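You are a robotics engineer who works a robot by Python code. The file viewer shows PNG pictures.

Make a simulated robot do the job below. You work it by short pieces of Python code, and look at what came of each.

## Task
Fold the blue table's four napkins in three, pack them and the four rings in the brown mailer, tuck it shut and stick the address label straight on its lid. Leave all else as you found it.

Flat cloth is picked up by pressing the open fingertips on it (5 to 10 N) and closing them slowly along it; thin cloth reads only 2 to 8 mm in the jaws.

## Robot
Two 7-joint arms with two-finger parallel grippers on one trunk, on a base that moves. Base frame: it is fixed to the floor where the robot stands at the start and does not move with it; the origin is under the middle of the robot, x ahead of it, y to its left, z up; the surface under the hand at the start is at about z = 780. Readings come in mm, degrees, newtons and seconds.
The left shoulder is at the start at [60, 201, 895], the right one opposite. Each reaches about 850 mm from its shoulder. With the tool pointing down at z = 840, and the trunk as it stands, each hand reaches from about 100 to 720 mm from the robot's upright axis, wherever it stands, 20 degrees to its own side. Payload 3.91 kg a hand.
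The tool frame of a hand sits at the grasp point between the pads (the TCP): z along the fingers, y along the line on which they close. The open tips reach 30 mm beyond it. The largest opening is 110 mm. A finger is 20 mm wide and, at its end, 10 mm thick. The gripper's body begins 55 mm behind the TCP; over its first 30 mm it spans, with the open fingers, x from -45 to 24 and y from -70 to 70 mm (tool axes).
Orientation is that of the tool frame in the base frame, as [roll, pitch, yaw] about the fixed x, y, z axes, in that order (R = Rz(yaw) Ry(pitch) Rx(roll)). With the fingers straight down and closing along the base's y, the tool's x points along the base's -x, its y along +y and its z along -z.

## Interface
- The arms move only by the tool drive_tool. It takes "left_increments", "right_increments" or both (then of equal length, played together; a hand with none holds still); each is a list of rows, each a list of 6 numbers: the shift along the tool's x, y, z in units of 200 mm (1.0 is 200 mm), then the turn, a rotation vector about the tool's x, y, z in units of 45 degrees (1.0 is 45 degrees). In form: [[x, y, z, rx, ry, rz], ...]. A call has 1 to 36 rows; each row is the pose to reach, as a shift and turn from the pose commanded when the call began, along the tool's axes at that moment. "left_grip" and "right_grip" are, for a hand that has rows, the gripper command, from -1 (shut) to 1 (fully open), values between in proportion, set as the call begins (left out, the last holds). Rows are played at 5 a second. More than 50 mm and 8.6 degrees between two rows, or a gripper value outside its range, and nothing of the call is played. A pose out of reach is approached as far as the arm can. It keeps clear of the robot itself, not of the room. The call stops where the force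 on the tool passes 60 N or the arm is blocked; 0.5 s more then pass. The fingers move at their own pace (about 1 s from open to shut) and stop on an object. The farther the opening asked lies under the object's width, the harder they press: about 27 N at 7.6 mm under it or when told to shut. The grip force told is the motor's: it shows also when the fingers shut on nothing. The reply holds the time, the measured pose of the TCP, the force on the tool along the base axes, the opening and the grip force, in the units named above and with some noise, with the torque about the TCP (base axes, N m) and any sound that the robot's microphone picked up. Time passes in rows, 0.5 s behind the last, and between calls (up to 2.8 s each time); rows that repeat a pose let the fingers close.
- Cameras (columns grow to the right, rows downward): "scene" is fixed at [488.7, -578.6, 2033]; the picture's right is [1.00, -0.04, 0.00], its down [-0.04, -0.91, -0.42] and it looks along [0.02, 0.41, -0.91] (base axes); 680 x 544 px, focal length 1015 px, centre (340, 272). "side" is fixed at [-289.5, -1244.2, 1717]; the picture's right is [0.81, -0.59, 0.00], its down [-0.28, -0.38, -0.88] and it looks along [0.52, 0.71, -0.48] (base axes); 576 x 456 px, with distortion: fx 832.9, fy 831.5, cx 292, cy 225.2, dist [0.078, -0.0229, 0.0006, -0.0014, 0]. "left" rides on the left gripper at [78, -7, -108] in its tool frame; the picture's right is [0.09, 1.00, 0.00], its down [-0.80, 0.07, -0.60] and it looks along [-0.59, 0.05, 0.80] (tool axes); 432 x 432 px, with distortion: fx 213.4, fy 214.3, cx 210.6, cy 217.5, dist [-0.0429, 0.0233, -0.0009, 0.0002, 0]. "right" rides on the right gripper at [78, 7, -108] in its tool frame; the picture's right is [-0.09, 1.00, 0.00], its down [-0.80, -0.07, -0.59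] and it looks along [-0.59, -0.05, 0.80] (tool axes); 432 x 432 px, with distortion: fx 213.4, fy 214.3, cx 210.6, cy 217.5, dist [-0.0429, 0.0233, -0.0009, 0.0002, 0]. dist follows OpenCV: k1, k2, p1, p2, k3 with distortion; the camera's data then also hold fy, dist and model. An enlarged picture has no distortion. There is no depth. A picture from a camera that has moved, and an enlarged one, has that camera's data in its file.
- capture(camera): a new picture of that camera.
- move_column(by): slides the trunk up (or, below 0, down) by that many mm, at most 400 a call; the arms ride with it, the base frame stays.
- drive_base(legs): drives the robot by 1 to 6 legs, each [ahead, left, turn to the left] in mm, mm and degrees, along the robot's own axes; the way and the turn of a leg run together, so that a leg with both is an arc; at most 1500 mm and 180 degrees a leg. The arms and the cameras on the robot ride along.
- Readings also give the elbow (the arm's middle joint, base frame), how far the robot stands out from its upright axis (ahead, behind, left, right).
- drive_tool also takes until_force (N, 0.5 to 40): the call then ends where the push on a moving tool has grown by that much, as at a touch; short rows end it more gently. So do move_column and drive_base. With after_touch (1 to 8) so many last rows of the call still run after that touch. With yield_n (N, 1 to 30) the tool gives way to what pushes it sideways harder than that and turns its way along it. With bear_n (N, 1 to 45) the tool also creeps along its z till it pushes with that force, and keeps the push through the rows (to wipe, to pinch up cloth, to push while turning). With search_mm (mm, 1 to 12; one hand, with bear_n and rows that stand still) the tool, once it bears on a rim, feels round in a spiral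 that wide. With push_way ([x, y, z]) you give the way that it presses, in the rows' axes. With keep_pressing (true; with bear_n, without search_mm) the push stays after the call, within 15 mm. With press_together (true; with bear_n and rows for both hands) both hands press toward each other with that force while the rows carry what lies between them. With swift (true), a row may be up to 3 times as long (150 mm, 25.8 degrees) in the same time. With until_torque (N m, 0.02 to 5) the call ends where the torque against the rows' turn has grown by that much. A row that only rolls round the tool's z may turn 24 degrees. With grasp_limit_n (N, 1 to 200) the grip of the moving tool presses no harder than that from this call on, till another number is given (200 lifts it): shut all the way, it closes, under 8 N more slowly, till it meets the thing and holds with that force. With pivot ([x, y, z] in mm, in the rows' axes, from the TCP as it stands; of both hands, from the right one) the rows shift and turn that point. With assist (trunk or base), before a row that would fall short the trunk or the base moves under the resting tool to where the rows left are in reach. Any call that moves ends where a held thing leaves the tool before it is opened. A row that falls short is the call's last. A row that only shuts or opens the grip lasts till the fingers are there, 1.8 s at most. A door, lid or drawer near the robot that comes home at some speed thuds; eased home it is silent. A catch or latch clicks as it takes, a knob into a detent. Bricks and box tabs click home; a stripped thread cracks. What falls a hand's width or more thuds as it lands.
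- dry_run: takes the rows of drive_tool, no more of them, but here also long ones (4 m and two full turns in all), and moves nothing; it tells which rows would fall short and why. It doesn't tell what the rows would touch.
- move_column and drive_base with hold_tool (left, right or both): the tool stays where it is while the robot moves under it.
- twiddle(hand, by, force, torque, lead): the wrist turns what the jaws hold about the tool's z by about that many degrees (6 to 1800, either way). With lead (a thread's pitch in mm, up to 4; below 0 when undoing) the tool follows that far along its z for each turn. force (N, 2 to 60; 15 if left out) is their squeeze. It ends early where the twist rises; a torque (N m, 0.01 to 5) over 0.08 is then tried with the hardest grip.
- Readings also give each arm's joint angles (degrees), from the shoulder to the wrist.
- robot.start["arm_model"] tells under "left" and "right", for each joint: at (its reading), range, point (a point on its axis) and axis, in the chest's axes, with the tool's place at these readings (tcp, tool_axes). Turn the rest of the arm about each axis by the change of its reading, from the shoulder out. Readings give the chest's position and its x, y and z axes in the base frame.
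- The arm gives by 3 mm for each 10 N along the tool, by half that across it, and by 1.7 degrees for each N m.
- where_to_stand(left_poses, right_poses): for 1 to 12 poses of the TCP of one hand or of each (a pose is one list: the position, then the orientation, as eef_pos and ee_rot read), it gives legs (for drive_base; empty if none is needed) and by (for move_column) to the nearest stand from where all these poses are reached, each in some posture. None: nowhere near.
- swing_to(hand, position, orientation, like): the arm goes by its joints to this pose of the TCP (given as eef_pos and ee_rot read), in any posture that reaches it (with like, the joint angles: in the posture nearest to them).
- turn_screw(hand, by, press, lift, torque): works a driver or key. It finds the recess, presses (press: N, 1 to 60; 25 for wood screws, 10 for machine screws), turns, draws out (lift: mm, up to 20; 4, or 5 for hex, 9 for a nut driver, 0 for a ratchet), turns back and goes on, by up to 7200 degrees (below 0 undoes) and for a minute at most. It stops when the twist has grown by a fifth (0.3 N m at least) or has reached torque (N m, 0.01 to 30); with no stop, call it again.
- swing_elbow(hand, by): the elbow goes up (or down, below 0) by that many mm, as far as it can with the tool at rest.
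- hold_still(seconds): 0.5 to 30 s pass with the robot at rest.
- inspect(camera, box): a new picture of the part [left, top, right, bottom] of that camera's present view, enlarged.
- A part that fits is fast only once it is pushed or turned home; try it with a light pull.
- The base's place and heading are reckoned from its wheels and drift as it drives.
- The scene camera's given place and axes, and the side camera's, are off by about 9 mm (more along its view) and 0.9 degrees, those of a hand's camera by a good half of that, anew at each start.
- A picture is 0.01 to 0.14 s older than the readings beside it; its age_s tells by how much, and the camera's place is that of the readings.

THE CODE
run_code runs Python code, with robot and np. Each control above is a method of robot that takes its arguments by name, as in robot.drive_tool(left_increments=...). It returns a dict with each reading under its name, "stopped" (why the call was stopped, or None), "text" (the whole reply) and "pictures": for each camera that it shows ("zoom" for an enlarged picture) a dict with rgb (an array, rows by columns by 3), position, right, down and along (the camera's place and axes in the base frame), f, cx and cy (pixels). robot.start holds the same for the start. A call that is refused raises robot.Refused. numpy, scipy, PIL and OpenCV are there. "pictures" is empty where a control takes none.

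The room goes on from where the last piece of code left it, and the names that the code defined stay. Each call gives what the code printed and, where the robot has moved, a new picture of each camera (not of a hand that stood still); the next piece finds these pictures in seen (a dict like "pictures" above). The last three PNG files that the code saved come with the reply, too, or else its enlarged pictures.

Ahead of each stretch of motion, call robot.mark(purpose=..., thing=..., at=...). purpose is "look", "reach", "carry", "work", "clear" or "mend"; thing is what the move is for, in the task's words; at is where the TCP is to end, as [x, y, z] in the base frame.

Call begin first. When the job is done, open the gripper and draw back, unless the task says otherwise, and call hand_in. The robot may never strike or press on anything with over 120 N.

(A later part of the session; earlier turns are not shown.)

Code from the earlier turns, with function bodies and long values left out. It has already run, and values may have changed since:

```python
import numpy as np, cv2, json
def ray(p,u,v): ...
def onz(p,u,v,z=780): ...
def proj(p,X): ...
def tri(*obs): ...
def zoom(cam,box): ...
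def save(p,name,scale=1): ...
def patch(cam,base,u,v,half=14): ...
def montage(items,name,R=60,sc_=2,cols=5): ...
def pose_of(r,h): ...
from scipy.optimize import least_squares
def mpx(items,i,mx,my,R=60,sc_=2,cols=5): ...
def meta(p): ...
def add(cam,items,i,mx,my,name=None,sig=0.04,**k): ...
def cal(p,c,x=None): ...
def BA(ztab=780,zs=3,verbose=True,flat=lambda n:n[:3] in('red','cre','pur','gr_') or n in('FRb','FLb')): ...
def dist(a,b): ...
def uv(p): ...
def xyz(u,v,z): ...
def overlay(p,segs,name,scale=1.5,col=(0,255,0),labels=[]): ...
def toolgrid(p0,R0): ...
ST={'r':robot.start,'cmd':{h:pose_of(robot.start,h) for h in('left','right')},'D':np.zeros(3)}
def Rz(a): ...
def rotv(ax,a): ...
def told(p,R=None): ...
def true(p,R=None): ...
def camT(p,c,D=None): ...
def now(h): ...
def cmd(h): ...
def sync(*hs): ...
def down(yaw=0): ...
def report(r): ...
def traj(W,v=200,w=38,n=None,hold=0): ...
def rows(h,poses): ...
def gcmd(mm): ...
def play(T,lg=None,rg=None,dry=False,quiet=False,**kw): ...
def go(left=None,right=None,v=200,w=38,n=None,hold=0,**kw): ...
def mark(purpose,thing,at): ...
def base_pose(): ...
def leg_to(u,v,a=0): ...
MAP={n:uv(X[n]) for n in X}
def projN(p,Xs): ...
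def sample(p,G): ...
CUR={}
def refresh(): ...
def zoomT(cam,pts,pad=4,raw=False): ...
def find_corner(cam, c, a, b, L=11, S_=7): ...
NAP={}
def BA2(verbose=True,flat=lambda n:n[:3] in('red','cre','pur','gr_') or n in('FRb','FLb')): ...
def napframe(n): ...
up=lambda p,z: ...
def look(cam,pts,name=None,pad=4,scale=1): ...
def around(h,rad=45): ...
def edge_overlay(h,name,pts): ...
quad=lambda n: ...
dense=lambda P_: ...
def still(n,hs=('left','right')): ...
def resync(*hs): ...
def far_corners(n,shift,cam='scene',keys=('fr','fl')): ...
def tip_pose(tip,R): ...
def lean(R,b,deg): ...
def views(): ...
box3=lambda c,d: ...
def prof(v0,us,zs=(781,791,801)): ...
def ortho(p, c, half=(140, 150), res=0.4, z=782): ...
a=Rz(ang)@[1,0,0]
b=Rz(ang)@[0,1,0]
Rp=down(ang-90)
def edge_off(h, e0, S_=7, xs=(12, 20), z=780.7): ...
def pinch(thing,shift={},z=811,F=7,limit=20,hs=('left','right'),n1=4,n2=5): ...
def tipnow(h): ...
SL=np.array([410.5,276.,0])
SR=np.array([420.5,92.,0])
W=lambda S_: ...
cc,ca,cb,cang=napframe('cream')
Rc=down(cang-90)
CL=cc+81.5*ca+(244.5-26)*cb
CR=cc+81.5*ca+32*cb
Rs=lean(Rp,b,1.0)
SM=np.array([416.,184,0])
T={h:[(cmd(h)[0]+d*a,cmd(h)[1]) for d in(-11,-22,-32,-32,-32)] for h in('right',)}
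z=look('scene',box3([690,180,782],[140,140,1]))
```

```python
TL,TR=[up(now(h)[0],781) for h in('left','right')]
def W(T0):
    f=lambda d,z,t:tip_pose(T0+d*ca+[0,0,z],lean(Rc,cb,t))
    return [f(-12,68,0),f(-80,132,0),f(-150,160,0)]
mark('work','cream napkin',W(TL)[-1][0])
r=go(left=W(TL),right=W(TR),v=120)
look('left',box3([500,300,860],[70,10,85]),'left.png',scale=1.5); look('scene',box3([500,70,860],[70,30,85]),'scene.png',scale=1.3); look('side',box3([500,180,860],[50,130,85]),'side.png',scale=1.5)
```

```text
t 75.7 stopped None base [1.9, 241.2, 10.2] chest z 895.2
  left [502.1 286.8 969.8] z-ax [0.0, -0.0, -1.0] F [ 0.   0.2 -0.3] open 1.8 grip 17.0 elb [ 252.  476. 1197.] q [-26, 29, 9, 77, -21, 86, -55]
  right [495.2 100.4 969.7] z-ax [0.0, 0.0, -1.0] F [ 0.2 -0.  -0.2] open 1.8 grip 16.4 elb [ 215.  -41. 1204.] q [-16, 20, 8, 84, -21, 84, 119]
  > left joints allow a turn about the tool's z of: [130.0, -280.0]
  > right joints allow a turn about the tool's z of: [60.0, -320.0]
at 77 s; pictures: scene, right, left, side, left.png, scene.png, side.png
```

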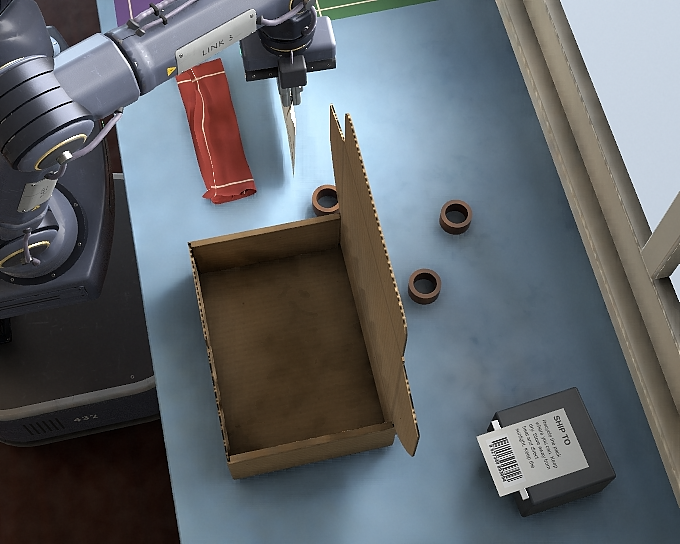

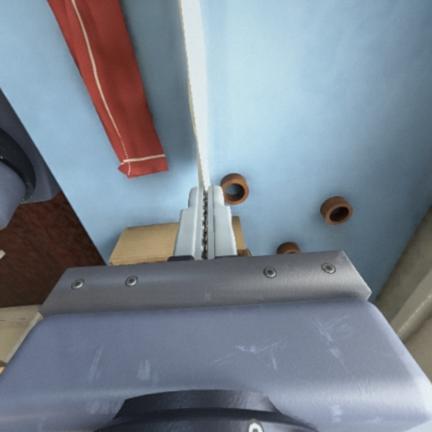

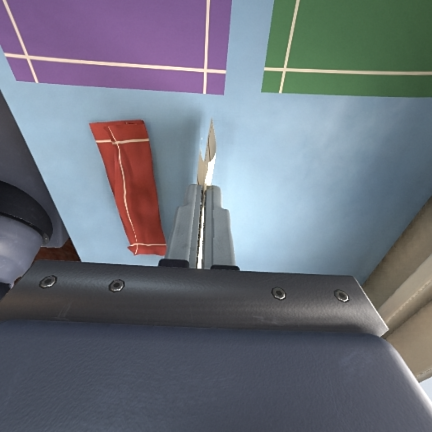

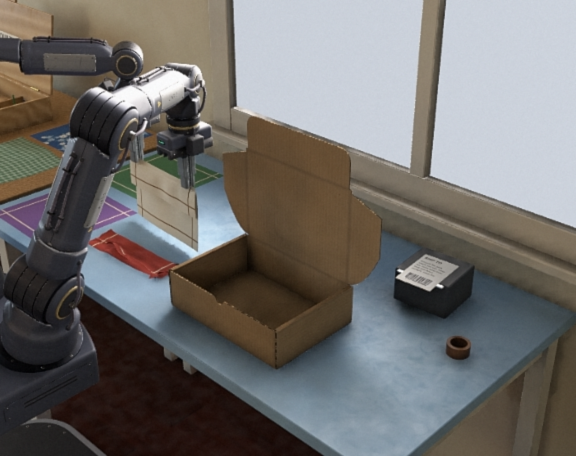

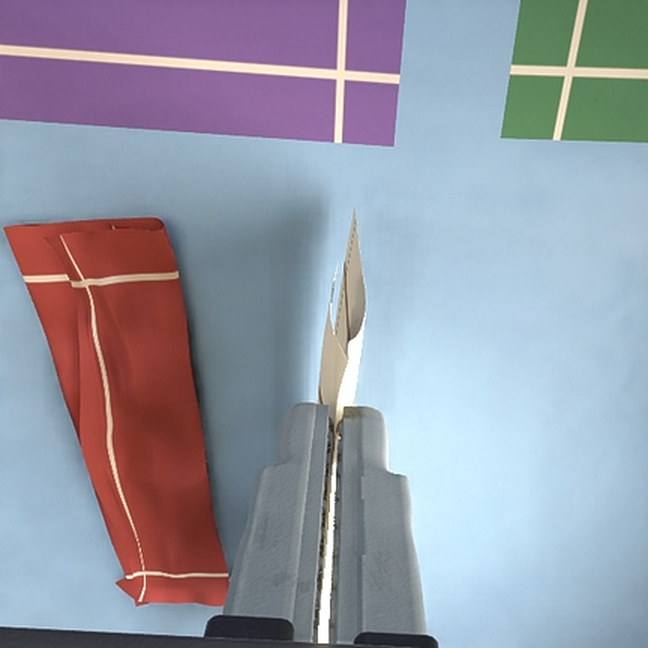

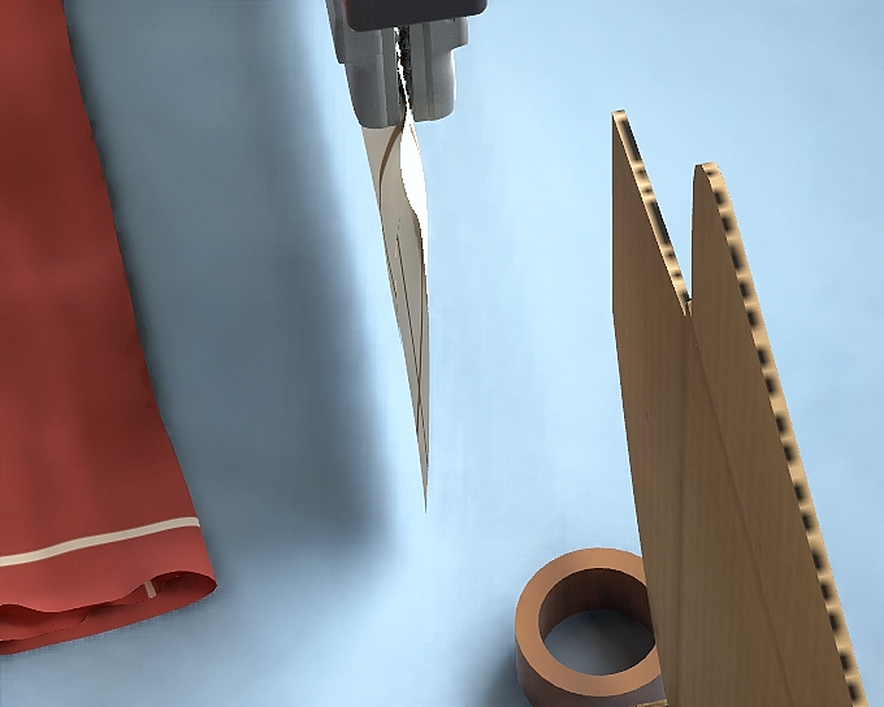

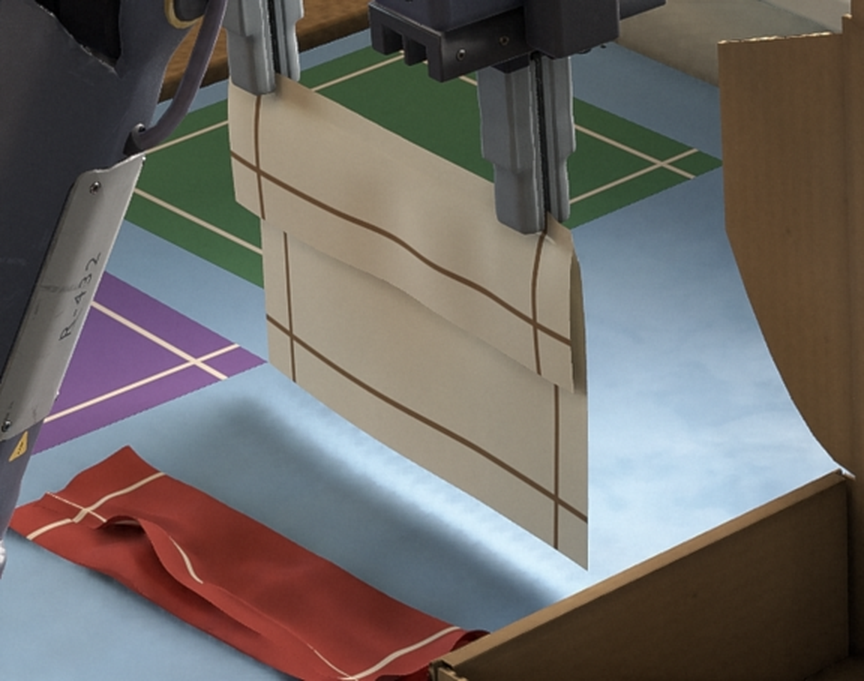

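```python
pl=look('left',box3([500,300,860],[70,10,85])); ps=look('scene',box3([500,70,860],[70,30,85])); pd=look('side',box3([500,180,860],[50,130,85]))
print('bottom right',tri((ps,426/1.3,513/1.3),(pd,588/1.5,570/1.5)))
print('bottom left',tri((pl,355/1.5,208/1.5),(pd,269/1.5,365/1.5)))
print('flap right',tri((ps,421/1.3,350/1.3),(pd,573/1.5,390/1.5)))
print('flap left',tri((pl,335/1.5,265/1.5),(pd,236/1.5,203/1.5)))
def onplane(p,q,pt,n):
    o,d=ray(p,*q); return o+d*((np.array(pt)-o)@n)/(d@n)
for q in[(400,470),(400,292),(400,135)]: print(onplane(pd,np.array(q)/1.5,tipnow('right'),ca))
print(tipnow('left'),tipnow('right'))
```

```text
bottom right (array([490.4,  70.9, 790.5]), [0.9, 0.9])
bottom left (array([506.7, 312.5, 792.4]), [0.7, 0.7])
flap right (array([490.4,  70.7, 874.1]), [2.8, 2.8])
flap left (array([499.4, 312.7, 875.8]), [0.5, 0.5])
[500.3 210.5 780.4]
[499.8 199.2 871.4]
[499.5 189.8 947.7]
[503.5 286.6 941. ] [496.1 100.2 941. ]
at 77 s; pictures: 390_zoom.png, 392_zoom.png, 394_zoom.png
```

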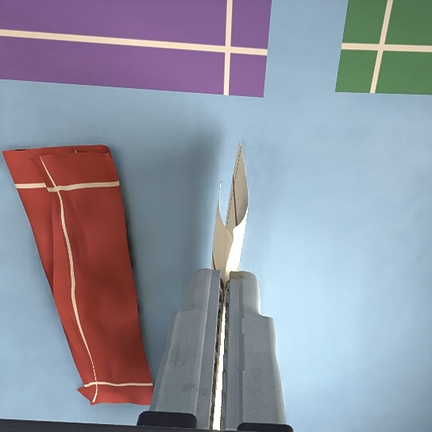

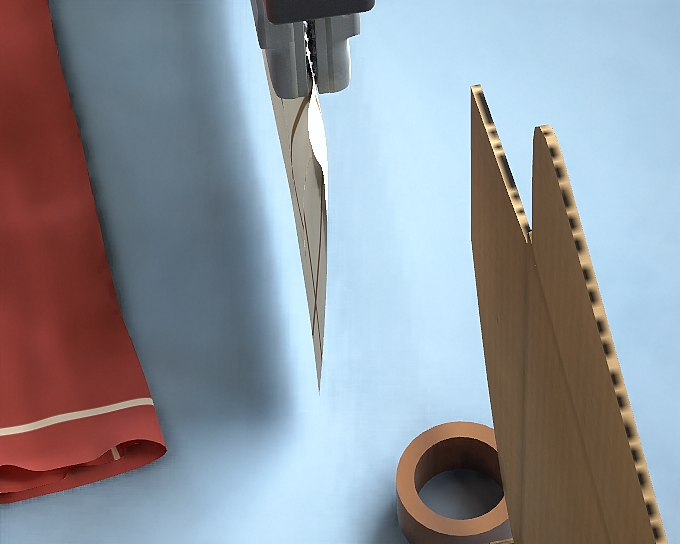

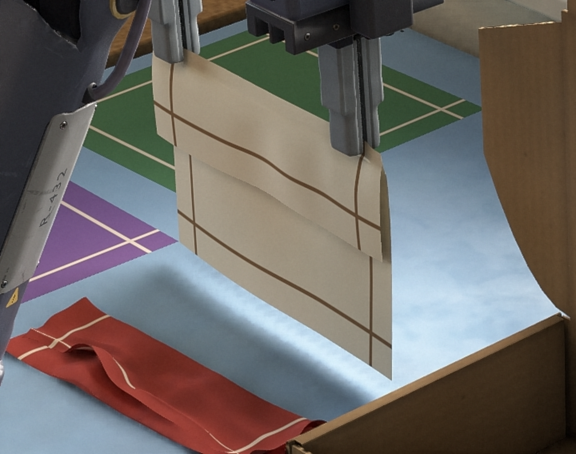

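```python
TL,TR=[up(tipnow(h),781) for h in('left','right')]
def W(T0):
    f=lambda d,z,t:tip_pose(T0+d*ca+[0,0,z],lean(Rc,cb,t))
    return [f(16,148,0),f(36,130,0),f(81,79,0)]
mark('work','cream napkin',W(TL)[-1][0])
r=go(left=W(TL),right=W(TR),v=75)
look('left',box3([545,310,820],[70,10,45]),'left.png',scale=1.5); look('right',box3([545,190,820],[70,20,45]),'right.png',scale=1.3); look('side',box3([540,180,830],[50,130,55]),'side.png',scale=1.5)
```

```text
t 79.1 stopped None base [1.9, 241.2, 10.2] chest z 894.7
  left [583.8 283.7 888.2] z-ax [0.0, -0.0, -1.0] F [-0.2  0.2 -0.4] open 1.8 grip 16.5 elb [ 322.  448. 1153.] q [-21, 44, 7, 68, -23, 79, -60]
  right [576.5  96.8 888.5] z-ax [0.0, 0.0, -1.0] F [0.  0.1 0. ] open 1.8 grip 16.6 elb [ 295.  -24. 1167.] q [-10, 35, 7, 76, -24, 76, 116]
  > left joints allow a turn about the tool's z of: [120.0, -270.0]
  > right joints allow a turn about the tool's z of: [110.0, -310.0]
at 79 s; pictures: scene, right, left, side, left.png, right.png, side.png
```

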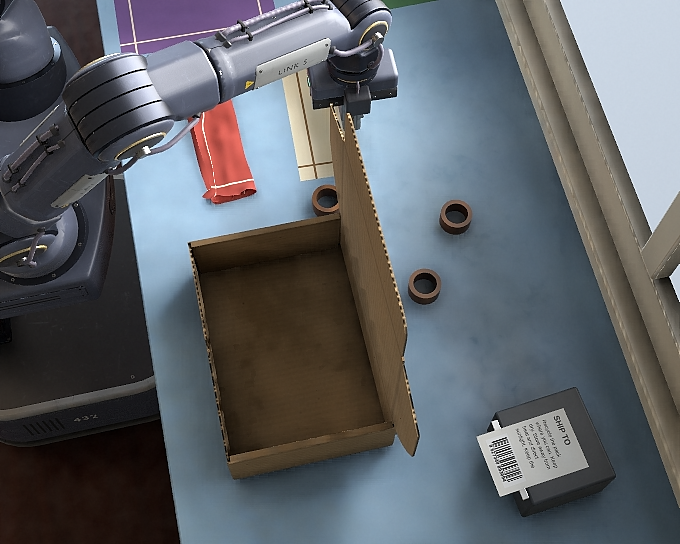

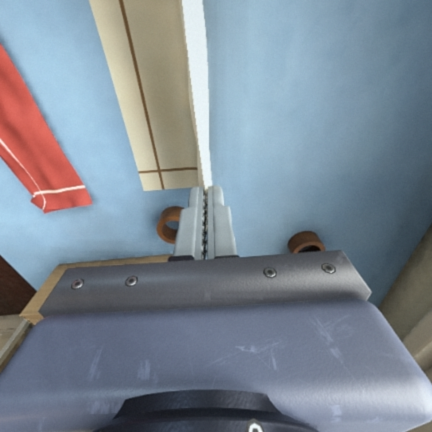

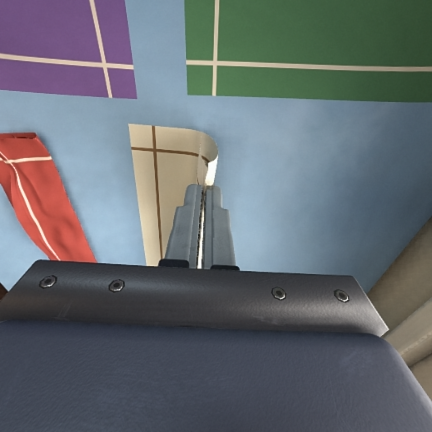

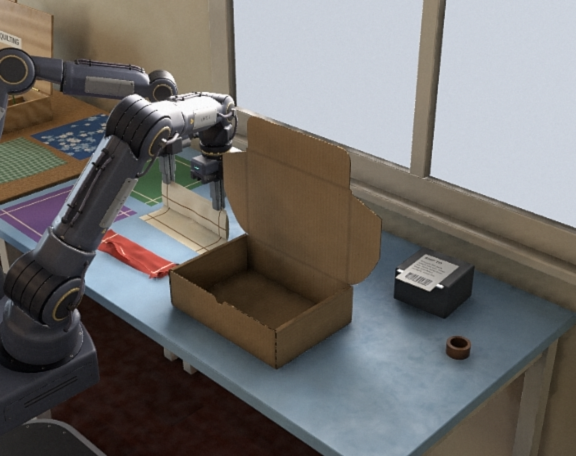

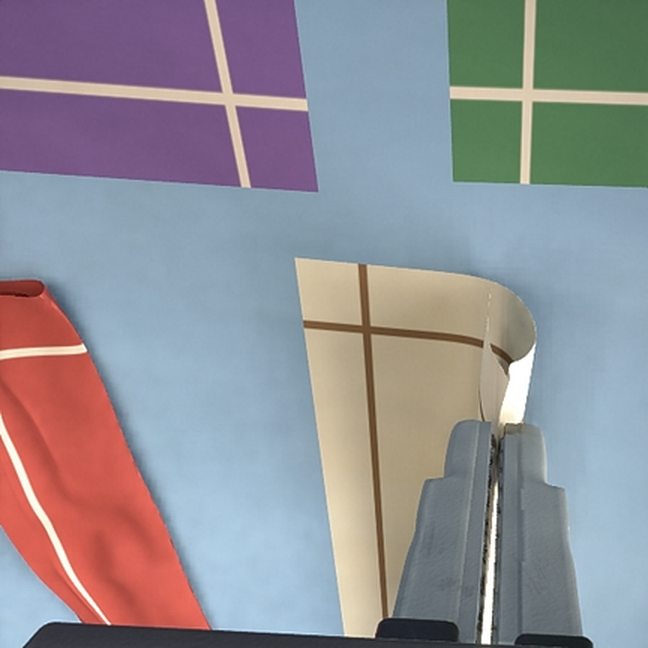

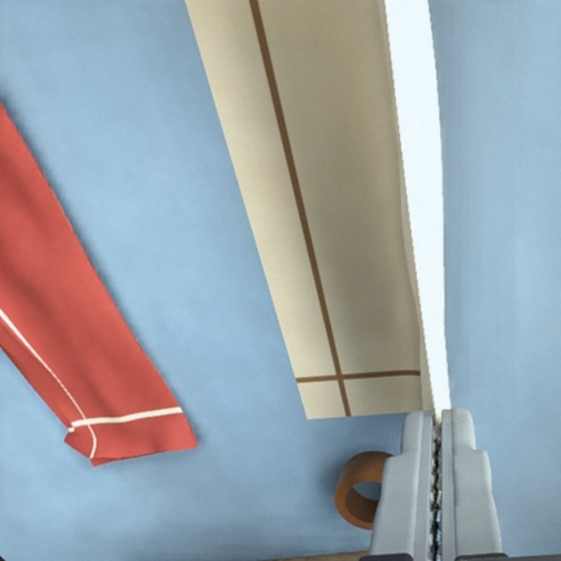

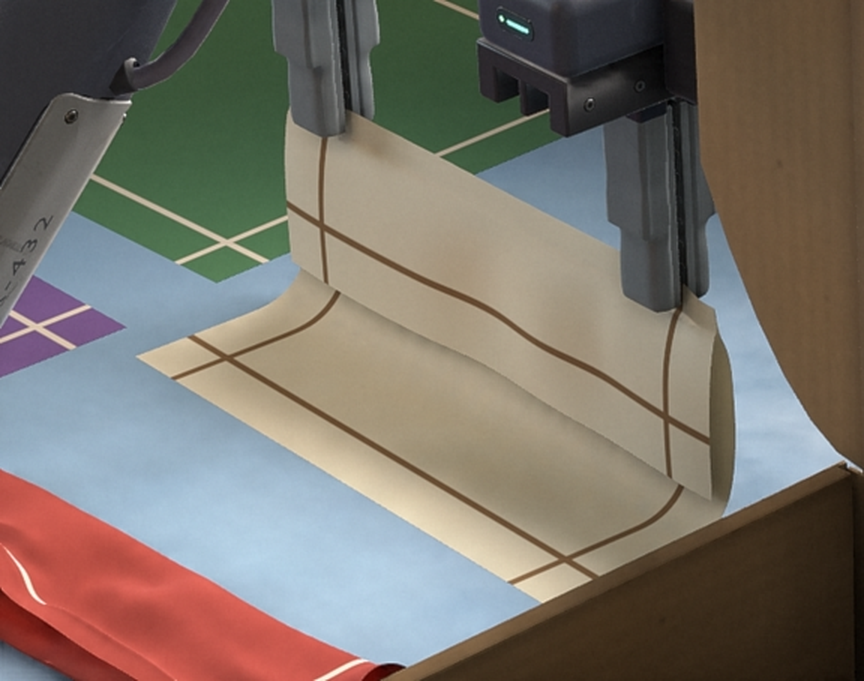

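```python
pl=look('left',box3([545,310,820],[70,10,45])); pr=look('right',box3([545,190,820],[70,20,45]))
eL=onz(pl,295/1.5,258/1.5,780.7); eR=onz(pr,305/1.3,418/1.3,780.7)
print(eL,eR,(eL-TL)@ca,(eR-TR)@ca)
e0=((eL-TL)@ca+(eR-TR)@ca)/2
def W(T0):
    f=lambda d,z,t:tip_pose(T0+d*ca+[0,0,z],lean(Rc,cb,t))
    return [f(79,66,-2),f(68,54,-10),f(40,32,-25),f(e0+5,12,-40)]
mark('work','cream napkin',W(TL)[-1][0])
r=go(left=W(TL),right=W(TR),v=65,w=22)
look('left',box3([545,310,800],[70,10,25]),'left.png',scale=1.5); look('right',box3([545,190,800],[70,20,25]),'right.png',scale=1.3); look('side',box3([540,180,800],[50,130,25]),'side.png',scale=1.5)
```

```text
[510.3 314.1 780.7] [496.2  70.2 780.7] 5.818148636351253 1.1508233959681642
t 82.3 stopped None base [1.9, 241.2, 10.2] chest z 895.1
  left [492.2 287.7 814.5] z-ax [0.64, -0.02, -0.77] F [-0.3  0.1  0.3] open 1.8 grip 16.2 elb [ 207.  414. 1216.] q [-53, 30, -24, 124, -87, 23, 16]
  right [485.2 100.7 814.6] z-ax [0.64, -0.03, -0.77] F [1.1 0.2 0. ] open 1.8 grip 16.4 elb [ 156.  143. 1213.] q [-76, 39, -69, 131, -63, -5, 173]
  > left joints allow a turn about the tool's z of: [190.0, -300.0]
  > right joints allow a turn about the tool's z of: [150.0, -210.0]
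at 82 s; pictures: scene, right, left, side, left.png, right.png, side.png
```

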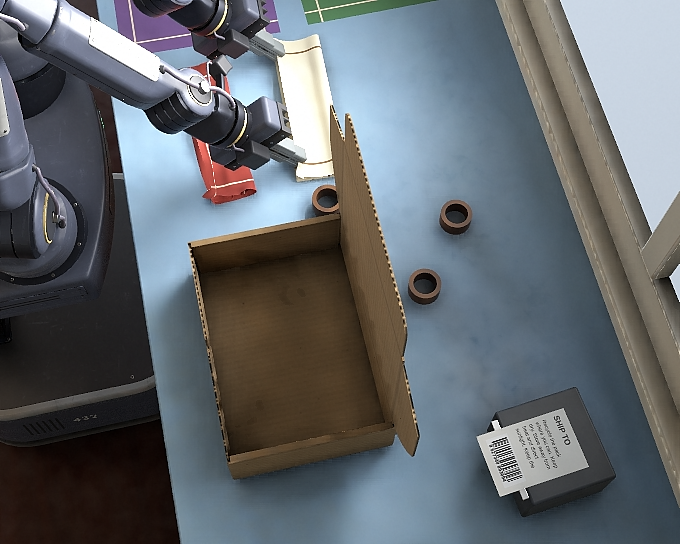

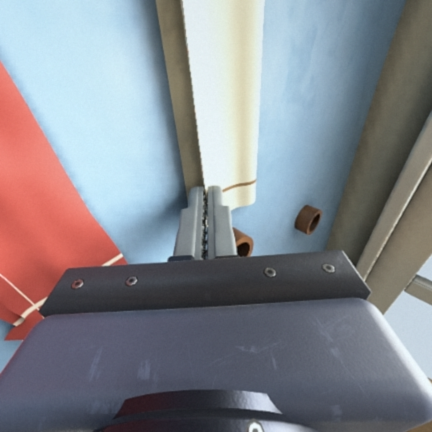

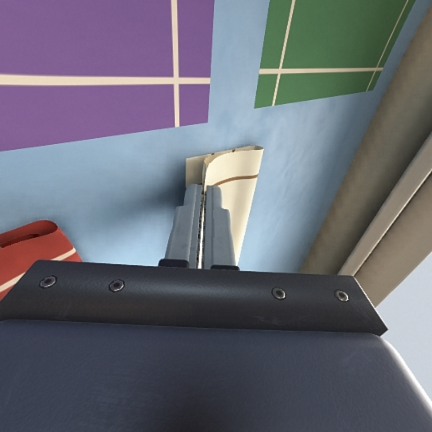

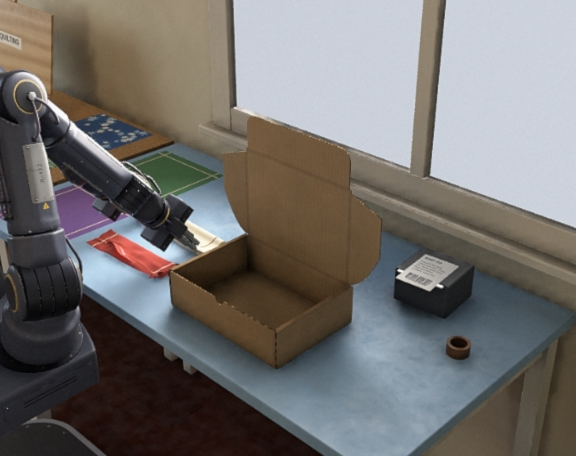

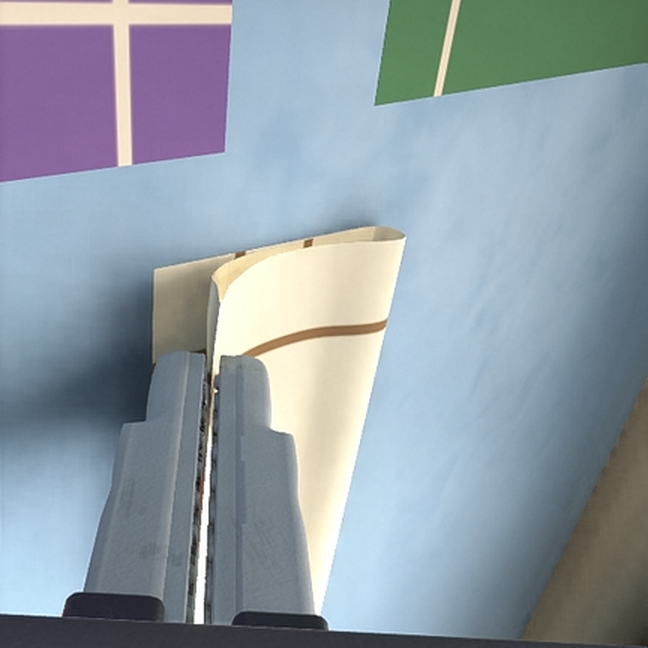

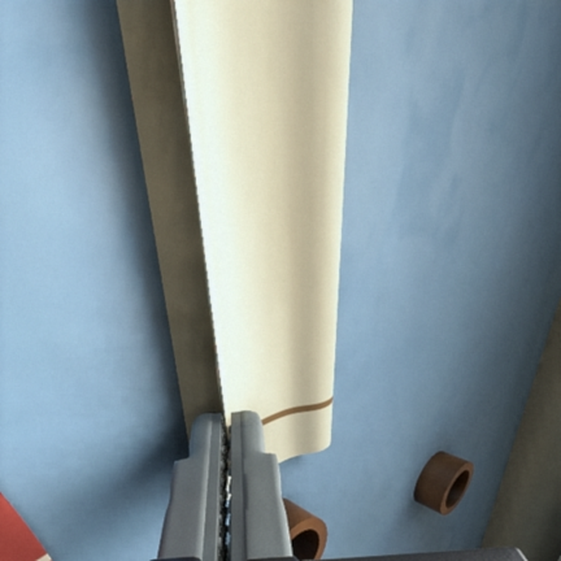

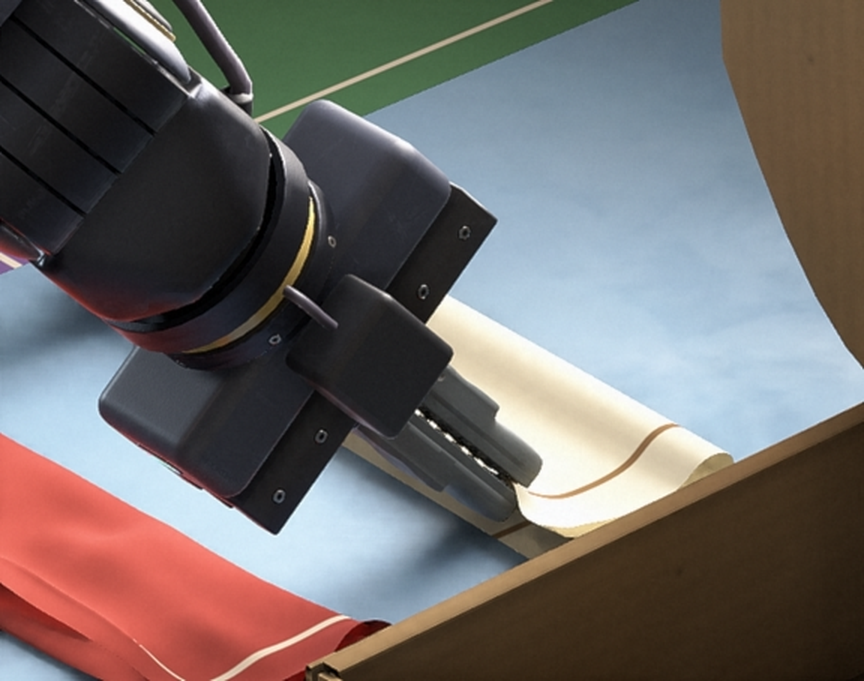

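```python
W=lambda h:[tip_pose(tipnow(h)+[0,0,9]-8*ca,cmd(h)[1]),tip_pose(tipnow(h)+[0,0,30]-25*ca,lean(Rc,cb,-30)),tip_pose(tipnow(h)+[0,0,70]-60*ca,Rc)]
mark('clear','cream napkin',W('left')[-1][0])
r=go(left=W('left'),right=W('right'),v=50,w=32,lg=18,rg=18)
z=look('scene',box3([500,180,782],[160,140,1])); ortho(z,[500,180],(160,140),.35,z=783).save('scene.png')
look('left',box3([545,310,790],[50,10,15]),'left.png',scale=1.5); look('side',box3([540,180,790],[50,130,15]),'side.png',scale=1.5)
```

```text
t 85.0 stopped None base [1.9, 241.2, 10.2] chest z 894.8
  left [451.5 289.2 892. ] z-ax [0.0, -0.0, -1.0] F [-0.1  0.2 -0.5] open 17.8 grip 0.1 elb [ 225.  475. 1209.] q [-32, 25, -1, 98, -18, 69, -52]
  right [444.5 102.6 892. ] z-ax [-0.0, -0.0, -1.0] F [0.1 0.2 0. ] open 17.8 grip 0.1 elb [ 176.    2. 1223.] q [-47, 18, -32, 104, -11, 66, 113]
  > left joints allow a turn about the tool's z of: [130.0, -290.0]
  > right joints allow a turn about the tool's z of: [130.0, -300.0]
at 85 s; pictures: scene, right, left, side, scene.png, left.png, side.png
```

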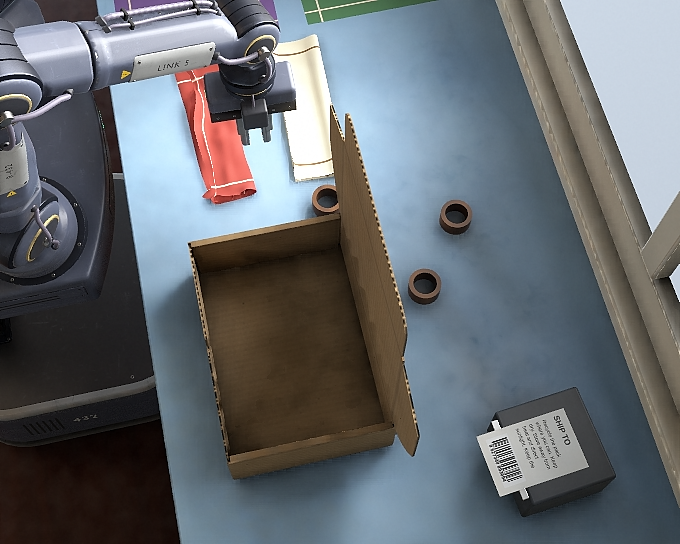

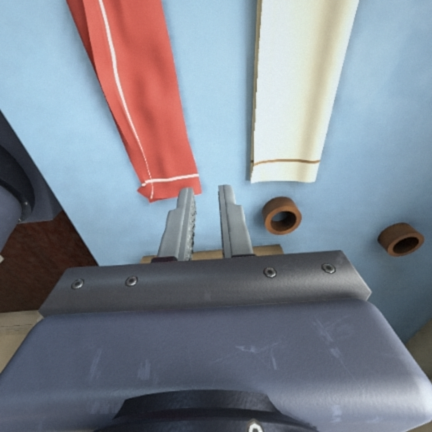

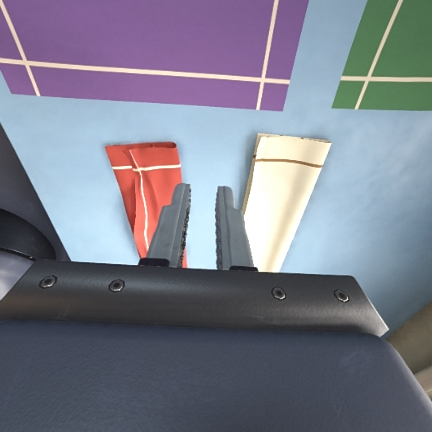

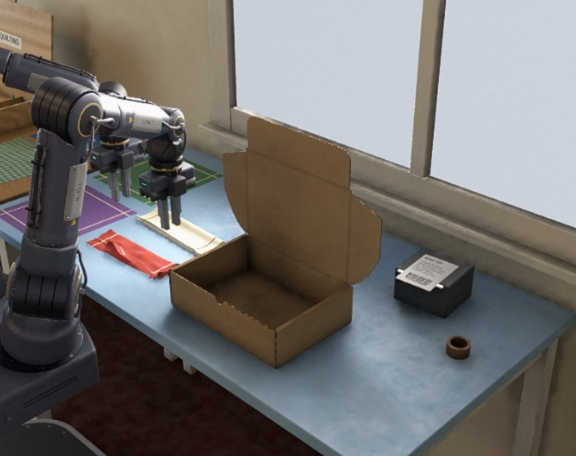

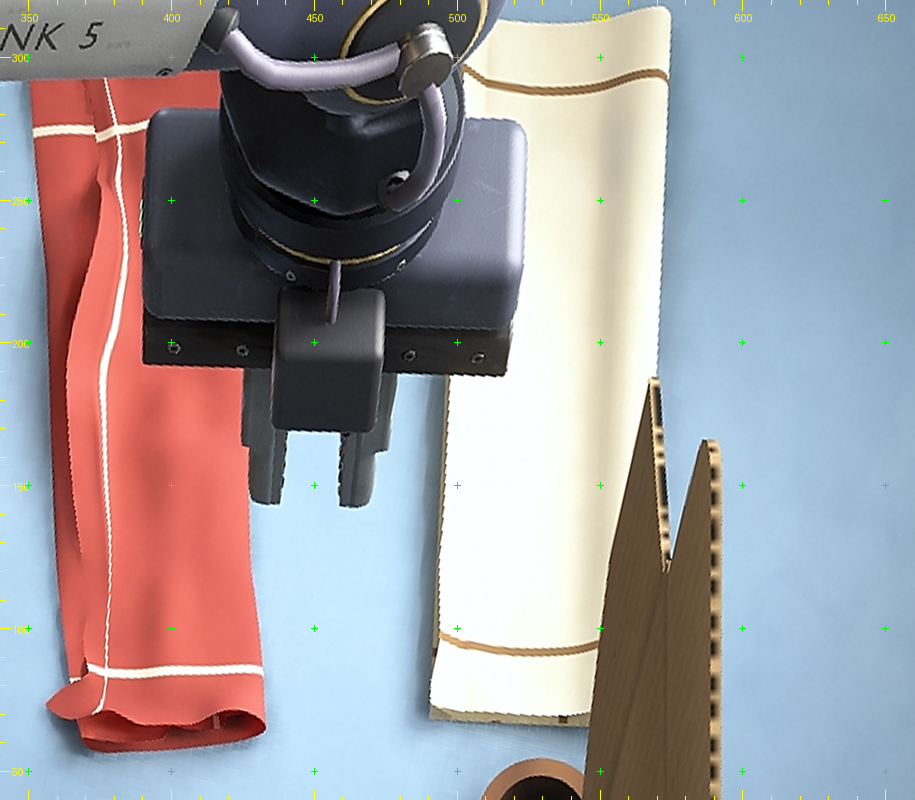

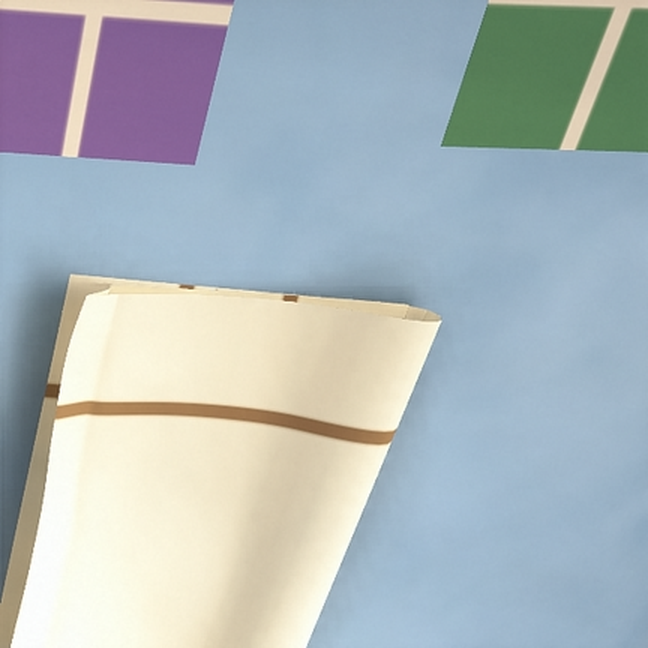

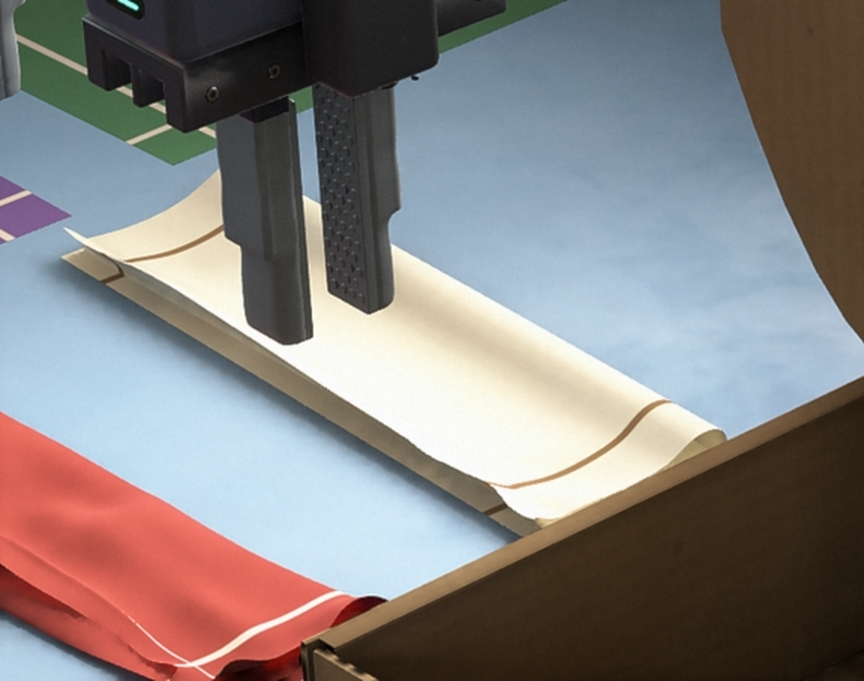

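```python
mark('reach','purple napkin',[440,555,815])
r=robot.drive_base(legs=[leg_to(30,350,0)]); report(r); sync(); print(base_pose())
def register(feats,stand,verbose=True,prior=(3,3,.3)):
    # feats: (cam, name, predicted corner, edge a, edge b); fits the base's drift D from the hand cameras
    ob=[]
    for cam,n,c0,a0,b0 in feats:
        try:
            q=proj(camT(CUR[cam],cam),c0)
            if not(8<q[0]<424 and 8<q[1]<424): continue
            c2,praw,px,s=find_corner(cam,c0,a0,b0)
        except Exception as e: continue
        if verbose: print(cam,n,(c2-c0)[:2],round(s,1))
        if s>4.5 and np.linalg.norm(c2-c0)<9: ob.append((told(c2),c0))
    D0=ST['D'].copy()
    def res(D):
        M=Rz(D[2])@Rz(10.1); return np.r_[np.ravel([(M@c+np.r_[D[:2],0]-t)[:2] for t,c in ob]),(D-D0)/np.array(prior)]
    s=least_squares(res,D0,loss='soft_l1'); ST['D']=s.x; print('D',np.round(s.x,2).tolist(),len(ob),'res',s.fun[:-3])
refresh()
register([(cam,n+k,up(MAP.get(n+'_'+k,NAP[n][k][0]),780.6),NAP[n][k][1],NAP[n][k][2]) for cam in('left','right') for n in('pur','gr') for k in('nr','fr') ],2)
```

```text
t 86.5 stopped None base [-32.6, 348.7, 10.1] chest z 894.8
  left [436.8 401.  891.4] z-ax [0.0, -0.0, -1.0] F [-0.1  0.3 -0.6] open 17.8 grip 0.2 elb [ 211.  587. 1209.] q [-32, 25, -1, 98, -18, 69, -53]
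  right [429.7 214.2 891.9] z-ax [-0.0, -0.0, -1.0] F [0.2 0.2 0. ] open 17.8 grip 0.2 elb [ 161.  113. 1223.] q [-47, 18, -32, 104, -11, 66, 113]
[ 29.3 350.8  -0.1]
left purnr [ 0.3 -0.3] 10.1
left purfr [-0.3 -0.5] 9.5
left grnr [-0.3 -0.7] 13.2
D [0.45, -2.02, 0.06] 3 res [-0.4 -0.1  0.2 -0.   0.2  0.2]
at 87 s; pictures: scene, right, left, side, 428_zoom.png, 429_zoom.png, 430_zoom.png
```

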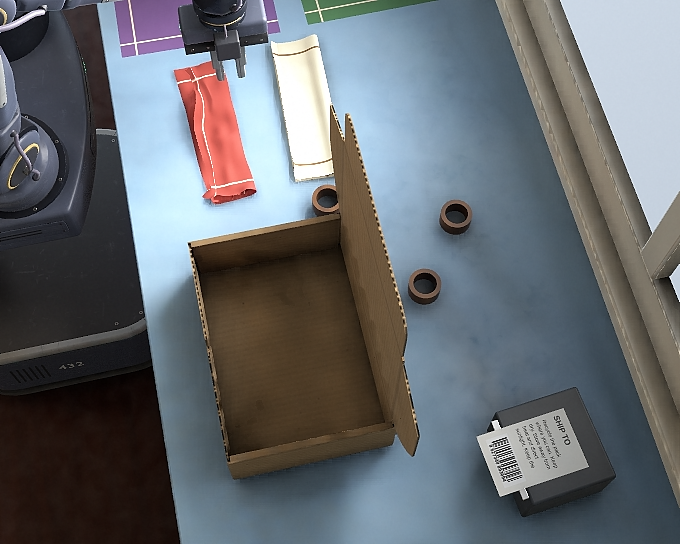

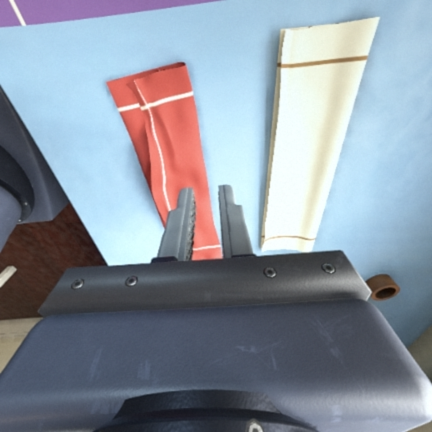

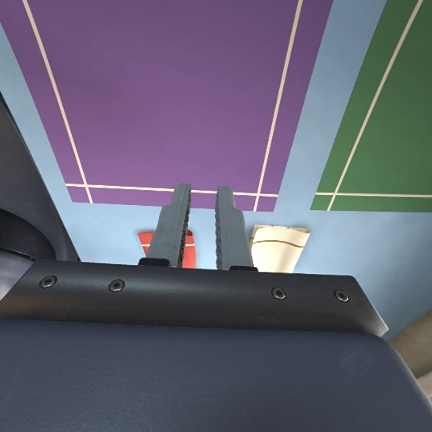

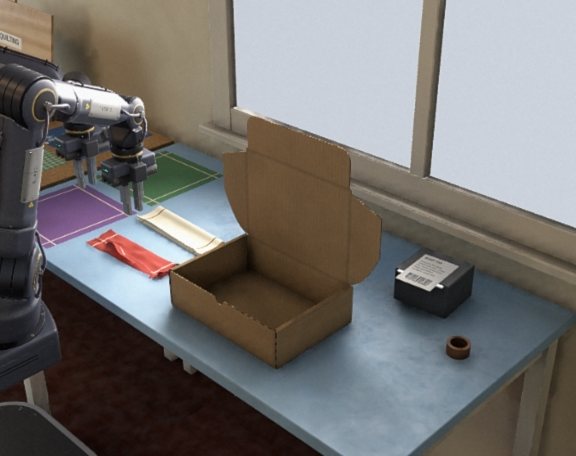

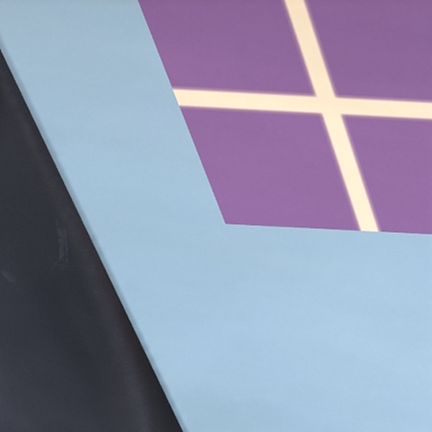

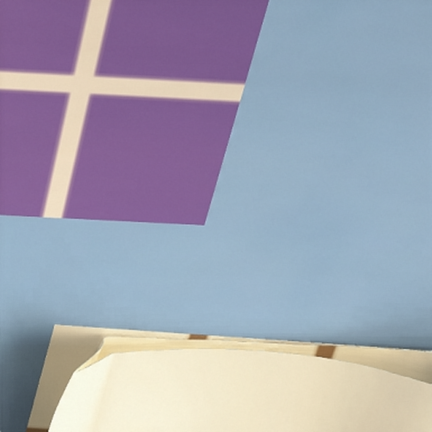

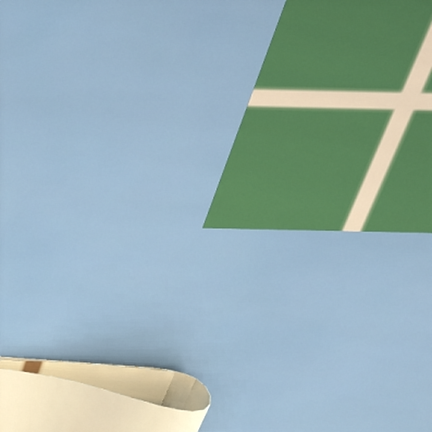

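```python
pc,pa,pb,pang=napframe('pur'); Rq=down(pang-90); print(pang)
QL=pc+163*pa+(244.5-28)*pb; QR=pc+163*pa+30*pb
mark('reach','purple napkin',up(QL,815))
r=go(left=[tip_pose(up(QL-15*pb,815),Rq),tip_pose(up(QL,785),Rq)],right=[tip_pose(up(QR-15*pb,815),Rq),tip_pose(up(QR,785),Rq)],v=180,lg=36,rg=36,quiet=True)
r=pinch('purple napkin')
if min(r['left_opening'],r['right_opening'])>1:
    TL,TR=[up(now(h)[0],781) for h in('left','right')]
    W=lambda T0:[tip_pose(T0+6*pa+[0,0,70],Rq),tip_pose(T0+24*pa+[0,0,164],Rq)]
    mark('work','purple napkin',W(TL)[-1][0])
    r=go(left=W(TL),right=W(TR),v=110)
pl=look('left',box3([464,580,860],[70,10,85]),'left.png',scale=1.5); pd=look('side',box3([464,460,860],[50,130,85]),'side.png',scale=1.5)
```

```text
-1.2492029844644212
t 93.0 stopped None base [-32.6, 348.8, 10.1] chest z 894.9
  left [445.5 552.1 811.1] z-ax [-0.0, -0.0, -1.0] F [-1.  -0.4  6.5] open 1.8 grip 16.0 elb [ 207.  636. 1201.] q [-13, 21, -7, 110, -21, 54, -72]
  right [439.9 366.6 811.2] z-ax [0.0, -0.0, -1.0] F [0.3 0.1 6.6] open 1.8 grip 16.4 elb [ 224.  227. 1196.] q [-52, 41, -24, 98, -2, 55, 124]
  > left joints allow a turn about the tool's z of: [110.0, -300.0]
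  > right joints allow a turn about the tool's z of: [90.0, -340.0]
t 95.5 stopped None base [-32.6, 348.8, 10.1] chest z 894.8
  left [468.3 551.6 973.3] z-ax [-0.01, -0.0, -1.0] F [-0.1  0.3 -0.5] open 1.8 grip 16.1 elb [ 171.  642. 1211.] q [-18, 15, -4, 87, -18, 84, -74]
  right [464.1 365.6 974.8] z-ax [-0.0, -0.01, -1.0] F [ 0.3  0.2 -0.2] open 1.8 grip 16.3 elb [ 200.  200. 1211.] q [-54, 34, -25, 75, -3, 84, 124]
  > left joints allow a turn about the tool's z of: [100.0, -310.0]
  > right joints allow a turn about the tool's z of: [90.0, -320.0]
at 96 s; pictures: scene, right, left, side, left.png, side.png
```

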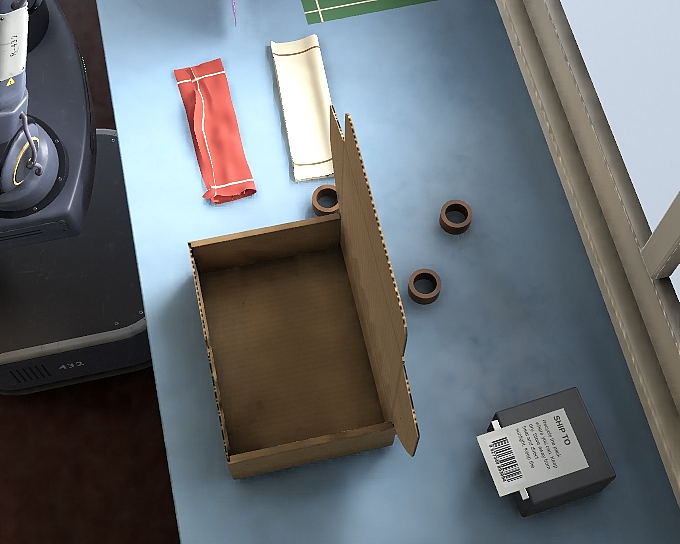

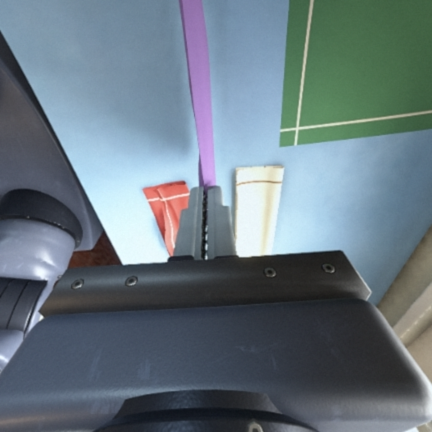

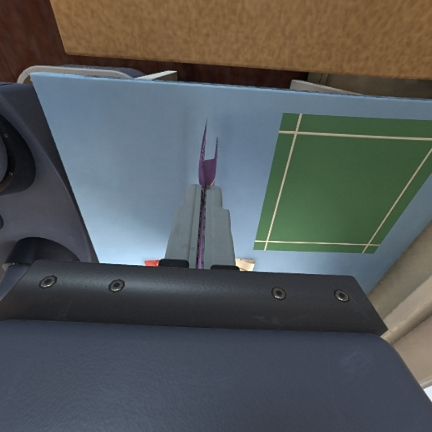

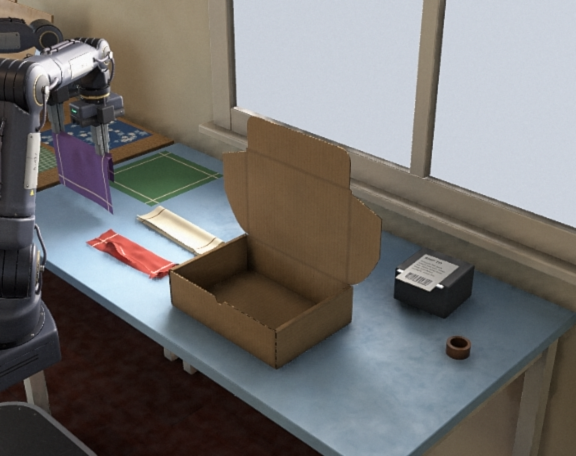

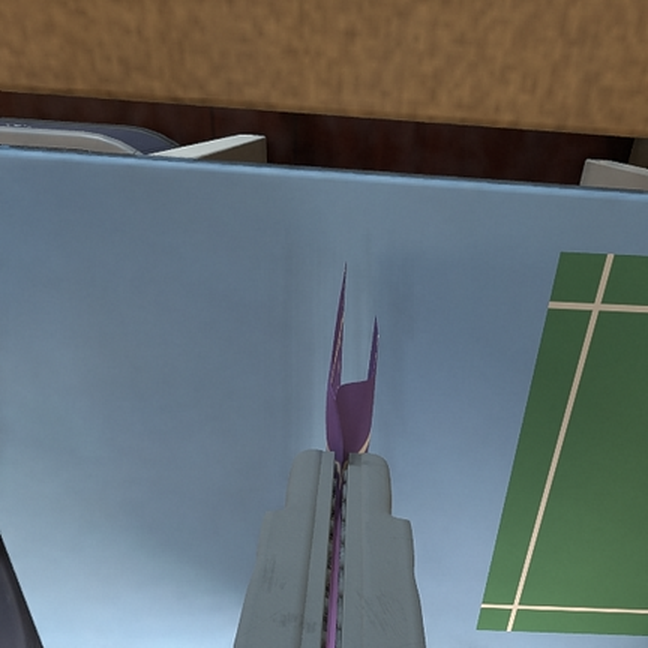

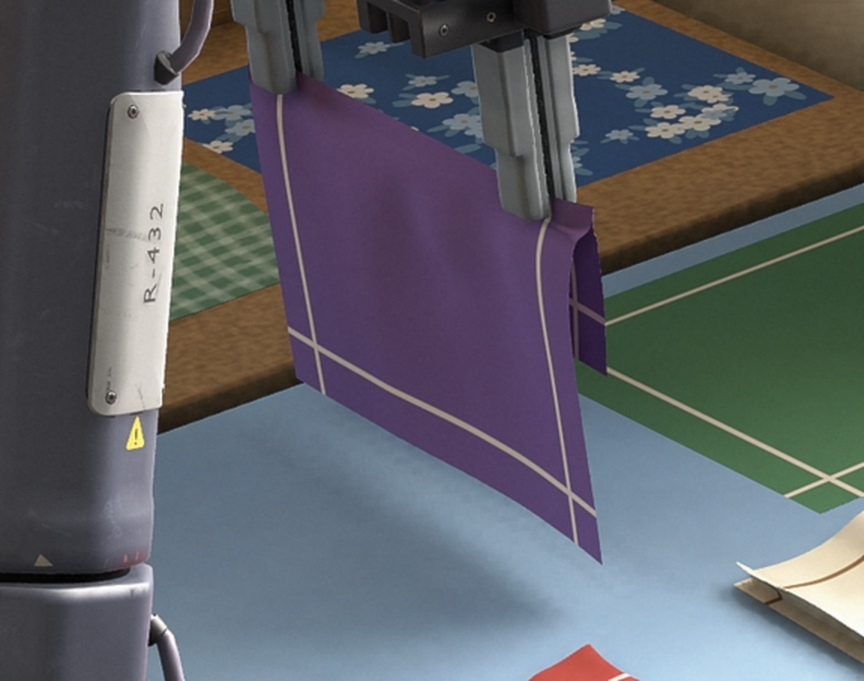

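```python
print('bottom left',tri((pl,345/1.5,262/1.5),(pd,297/1.5,377/1.5)))
vR=up(QR-30*pb,0); vL=up(QL+28*pb,0)
print('bottom right',onplane(pd,np.array([602,564])/1.5,vR,pb),'flap right',onplane(pd,np.array([607,377])/1.5,vR,pb))
print('flap left',onplane(pl,np.array([376,316])/1.5,vL,pb),'bottom left',onplane(pl,np.array([345,262])/1.5,vL,pb))
print(tipnow('left'),tipnow('right'))
ps=look('scene',box3([464,335,800],[40,10,15]),'scene.png')
```

```text
bottom left (array([465.2, 577.8, 799.8]), [0.8, 0.8])
bottom right [455.3 336.2 799.7] flap right [467.3 335.9 879.6]
flap left [476.3 580.3 887.7] bottom left [464.7 580.5 811.8]
[469.5 551.6 945. ] [463.9 366.1 945. ]
at 96 s; pictures: scene.png
```

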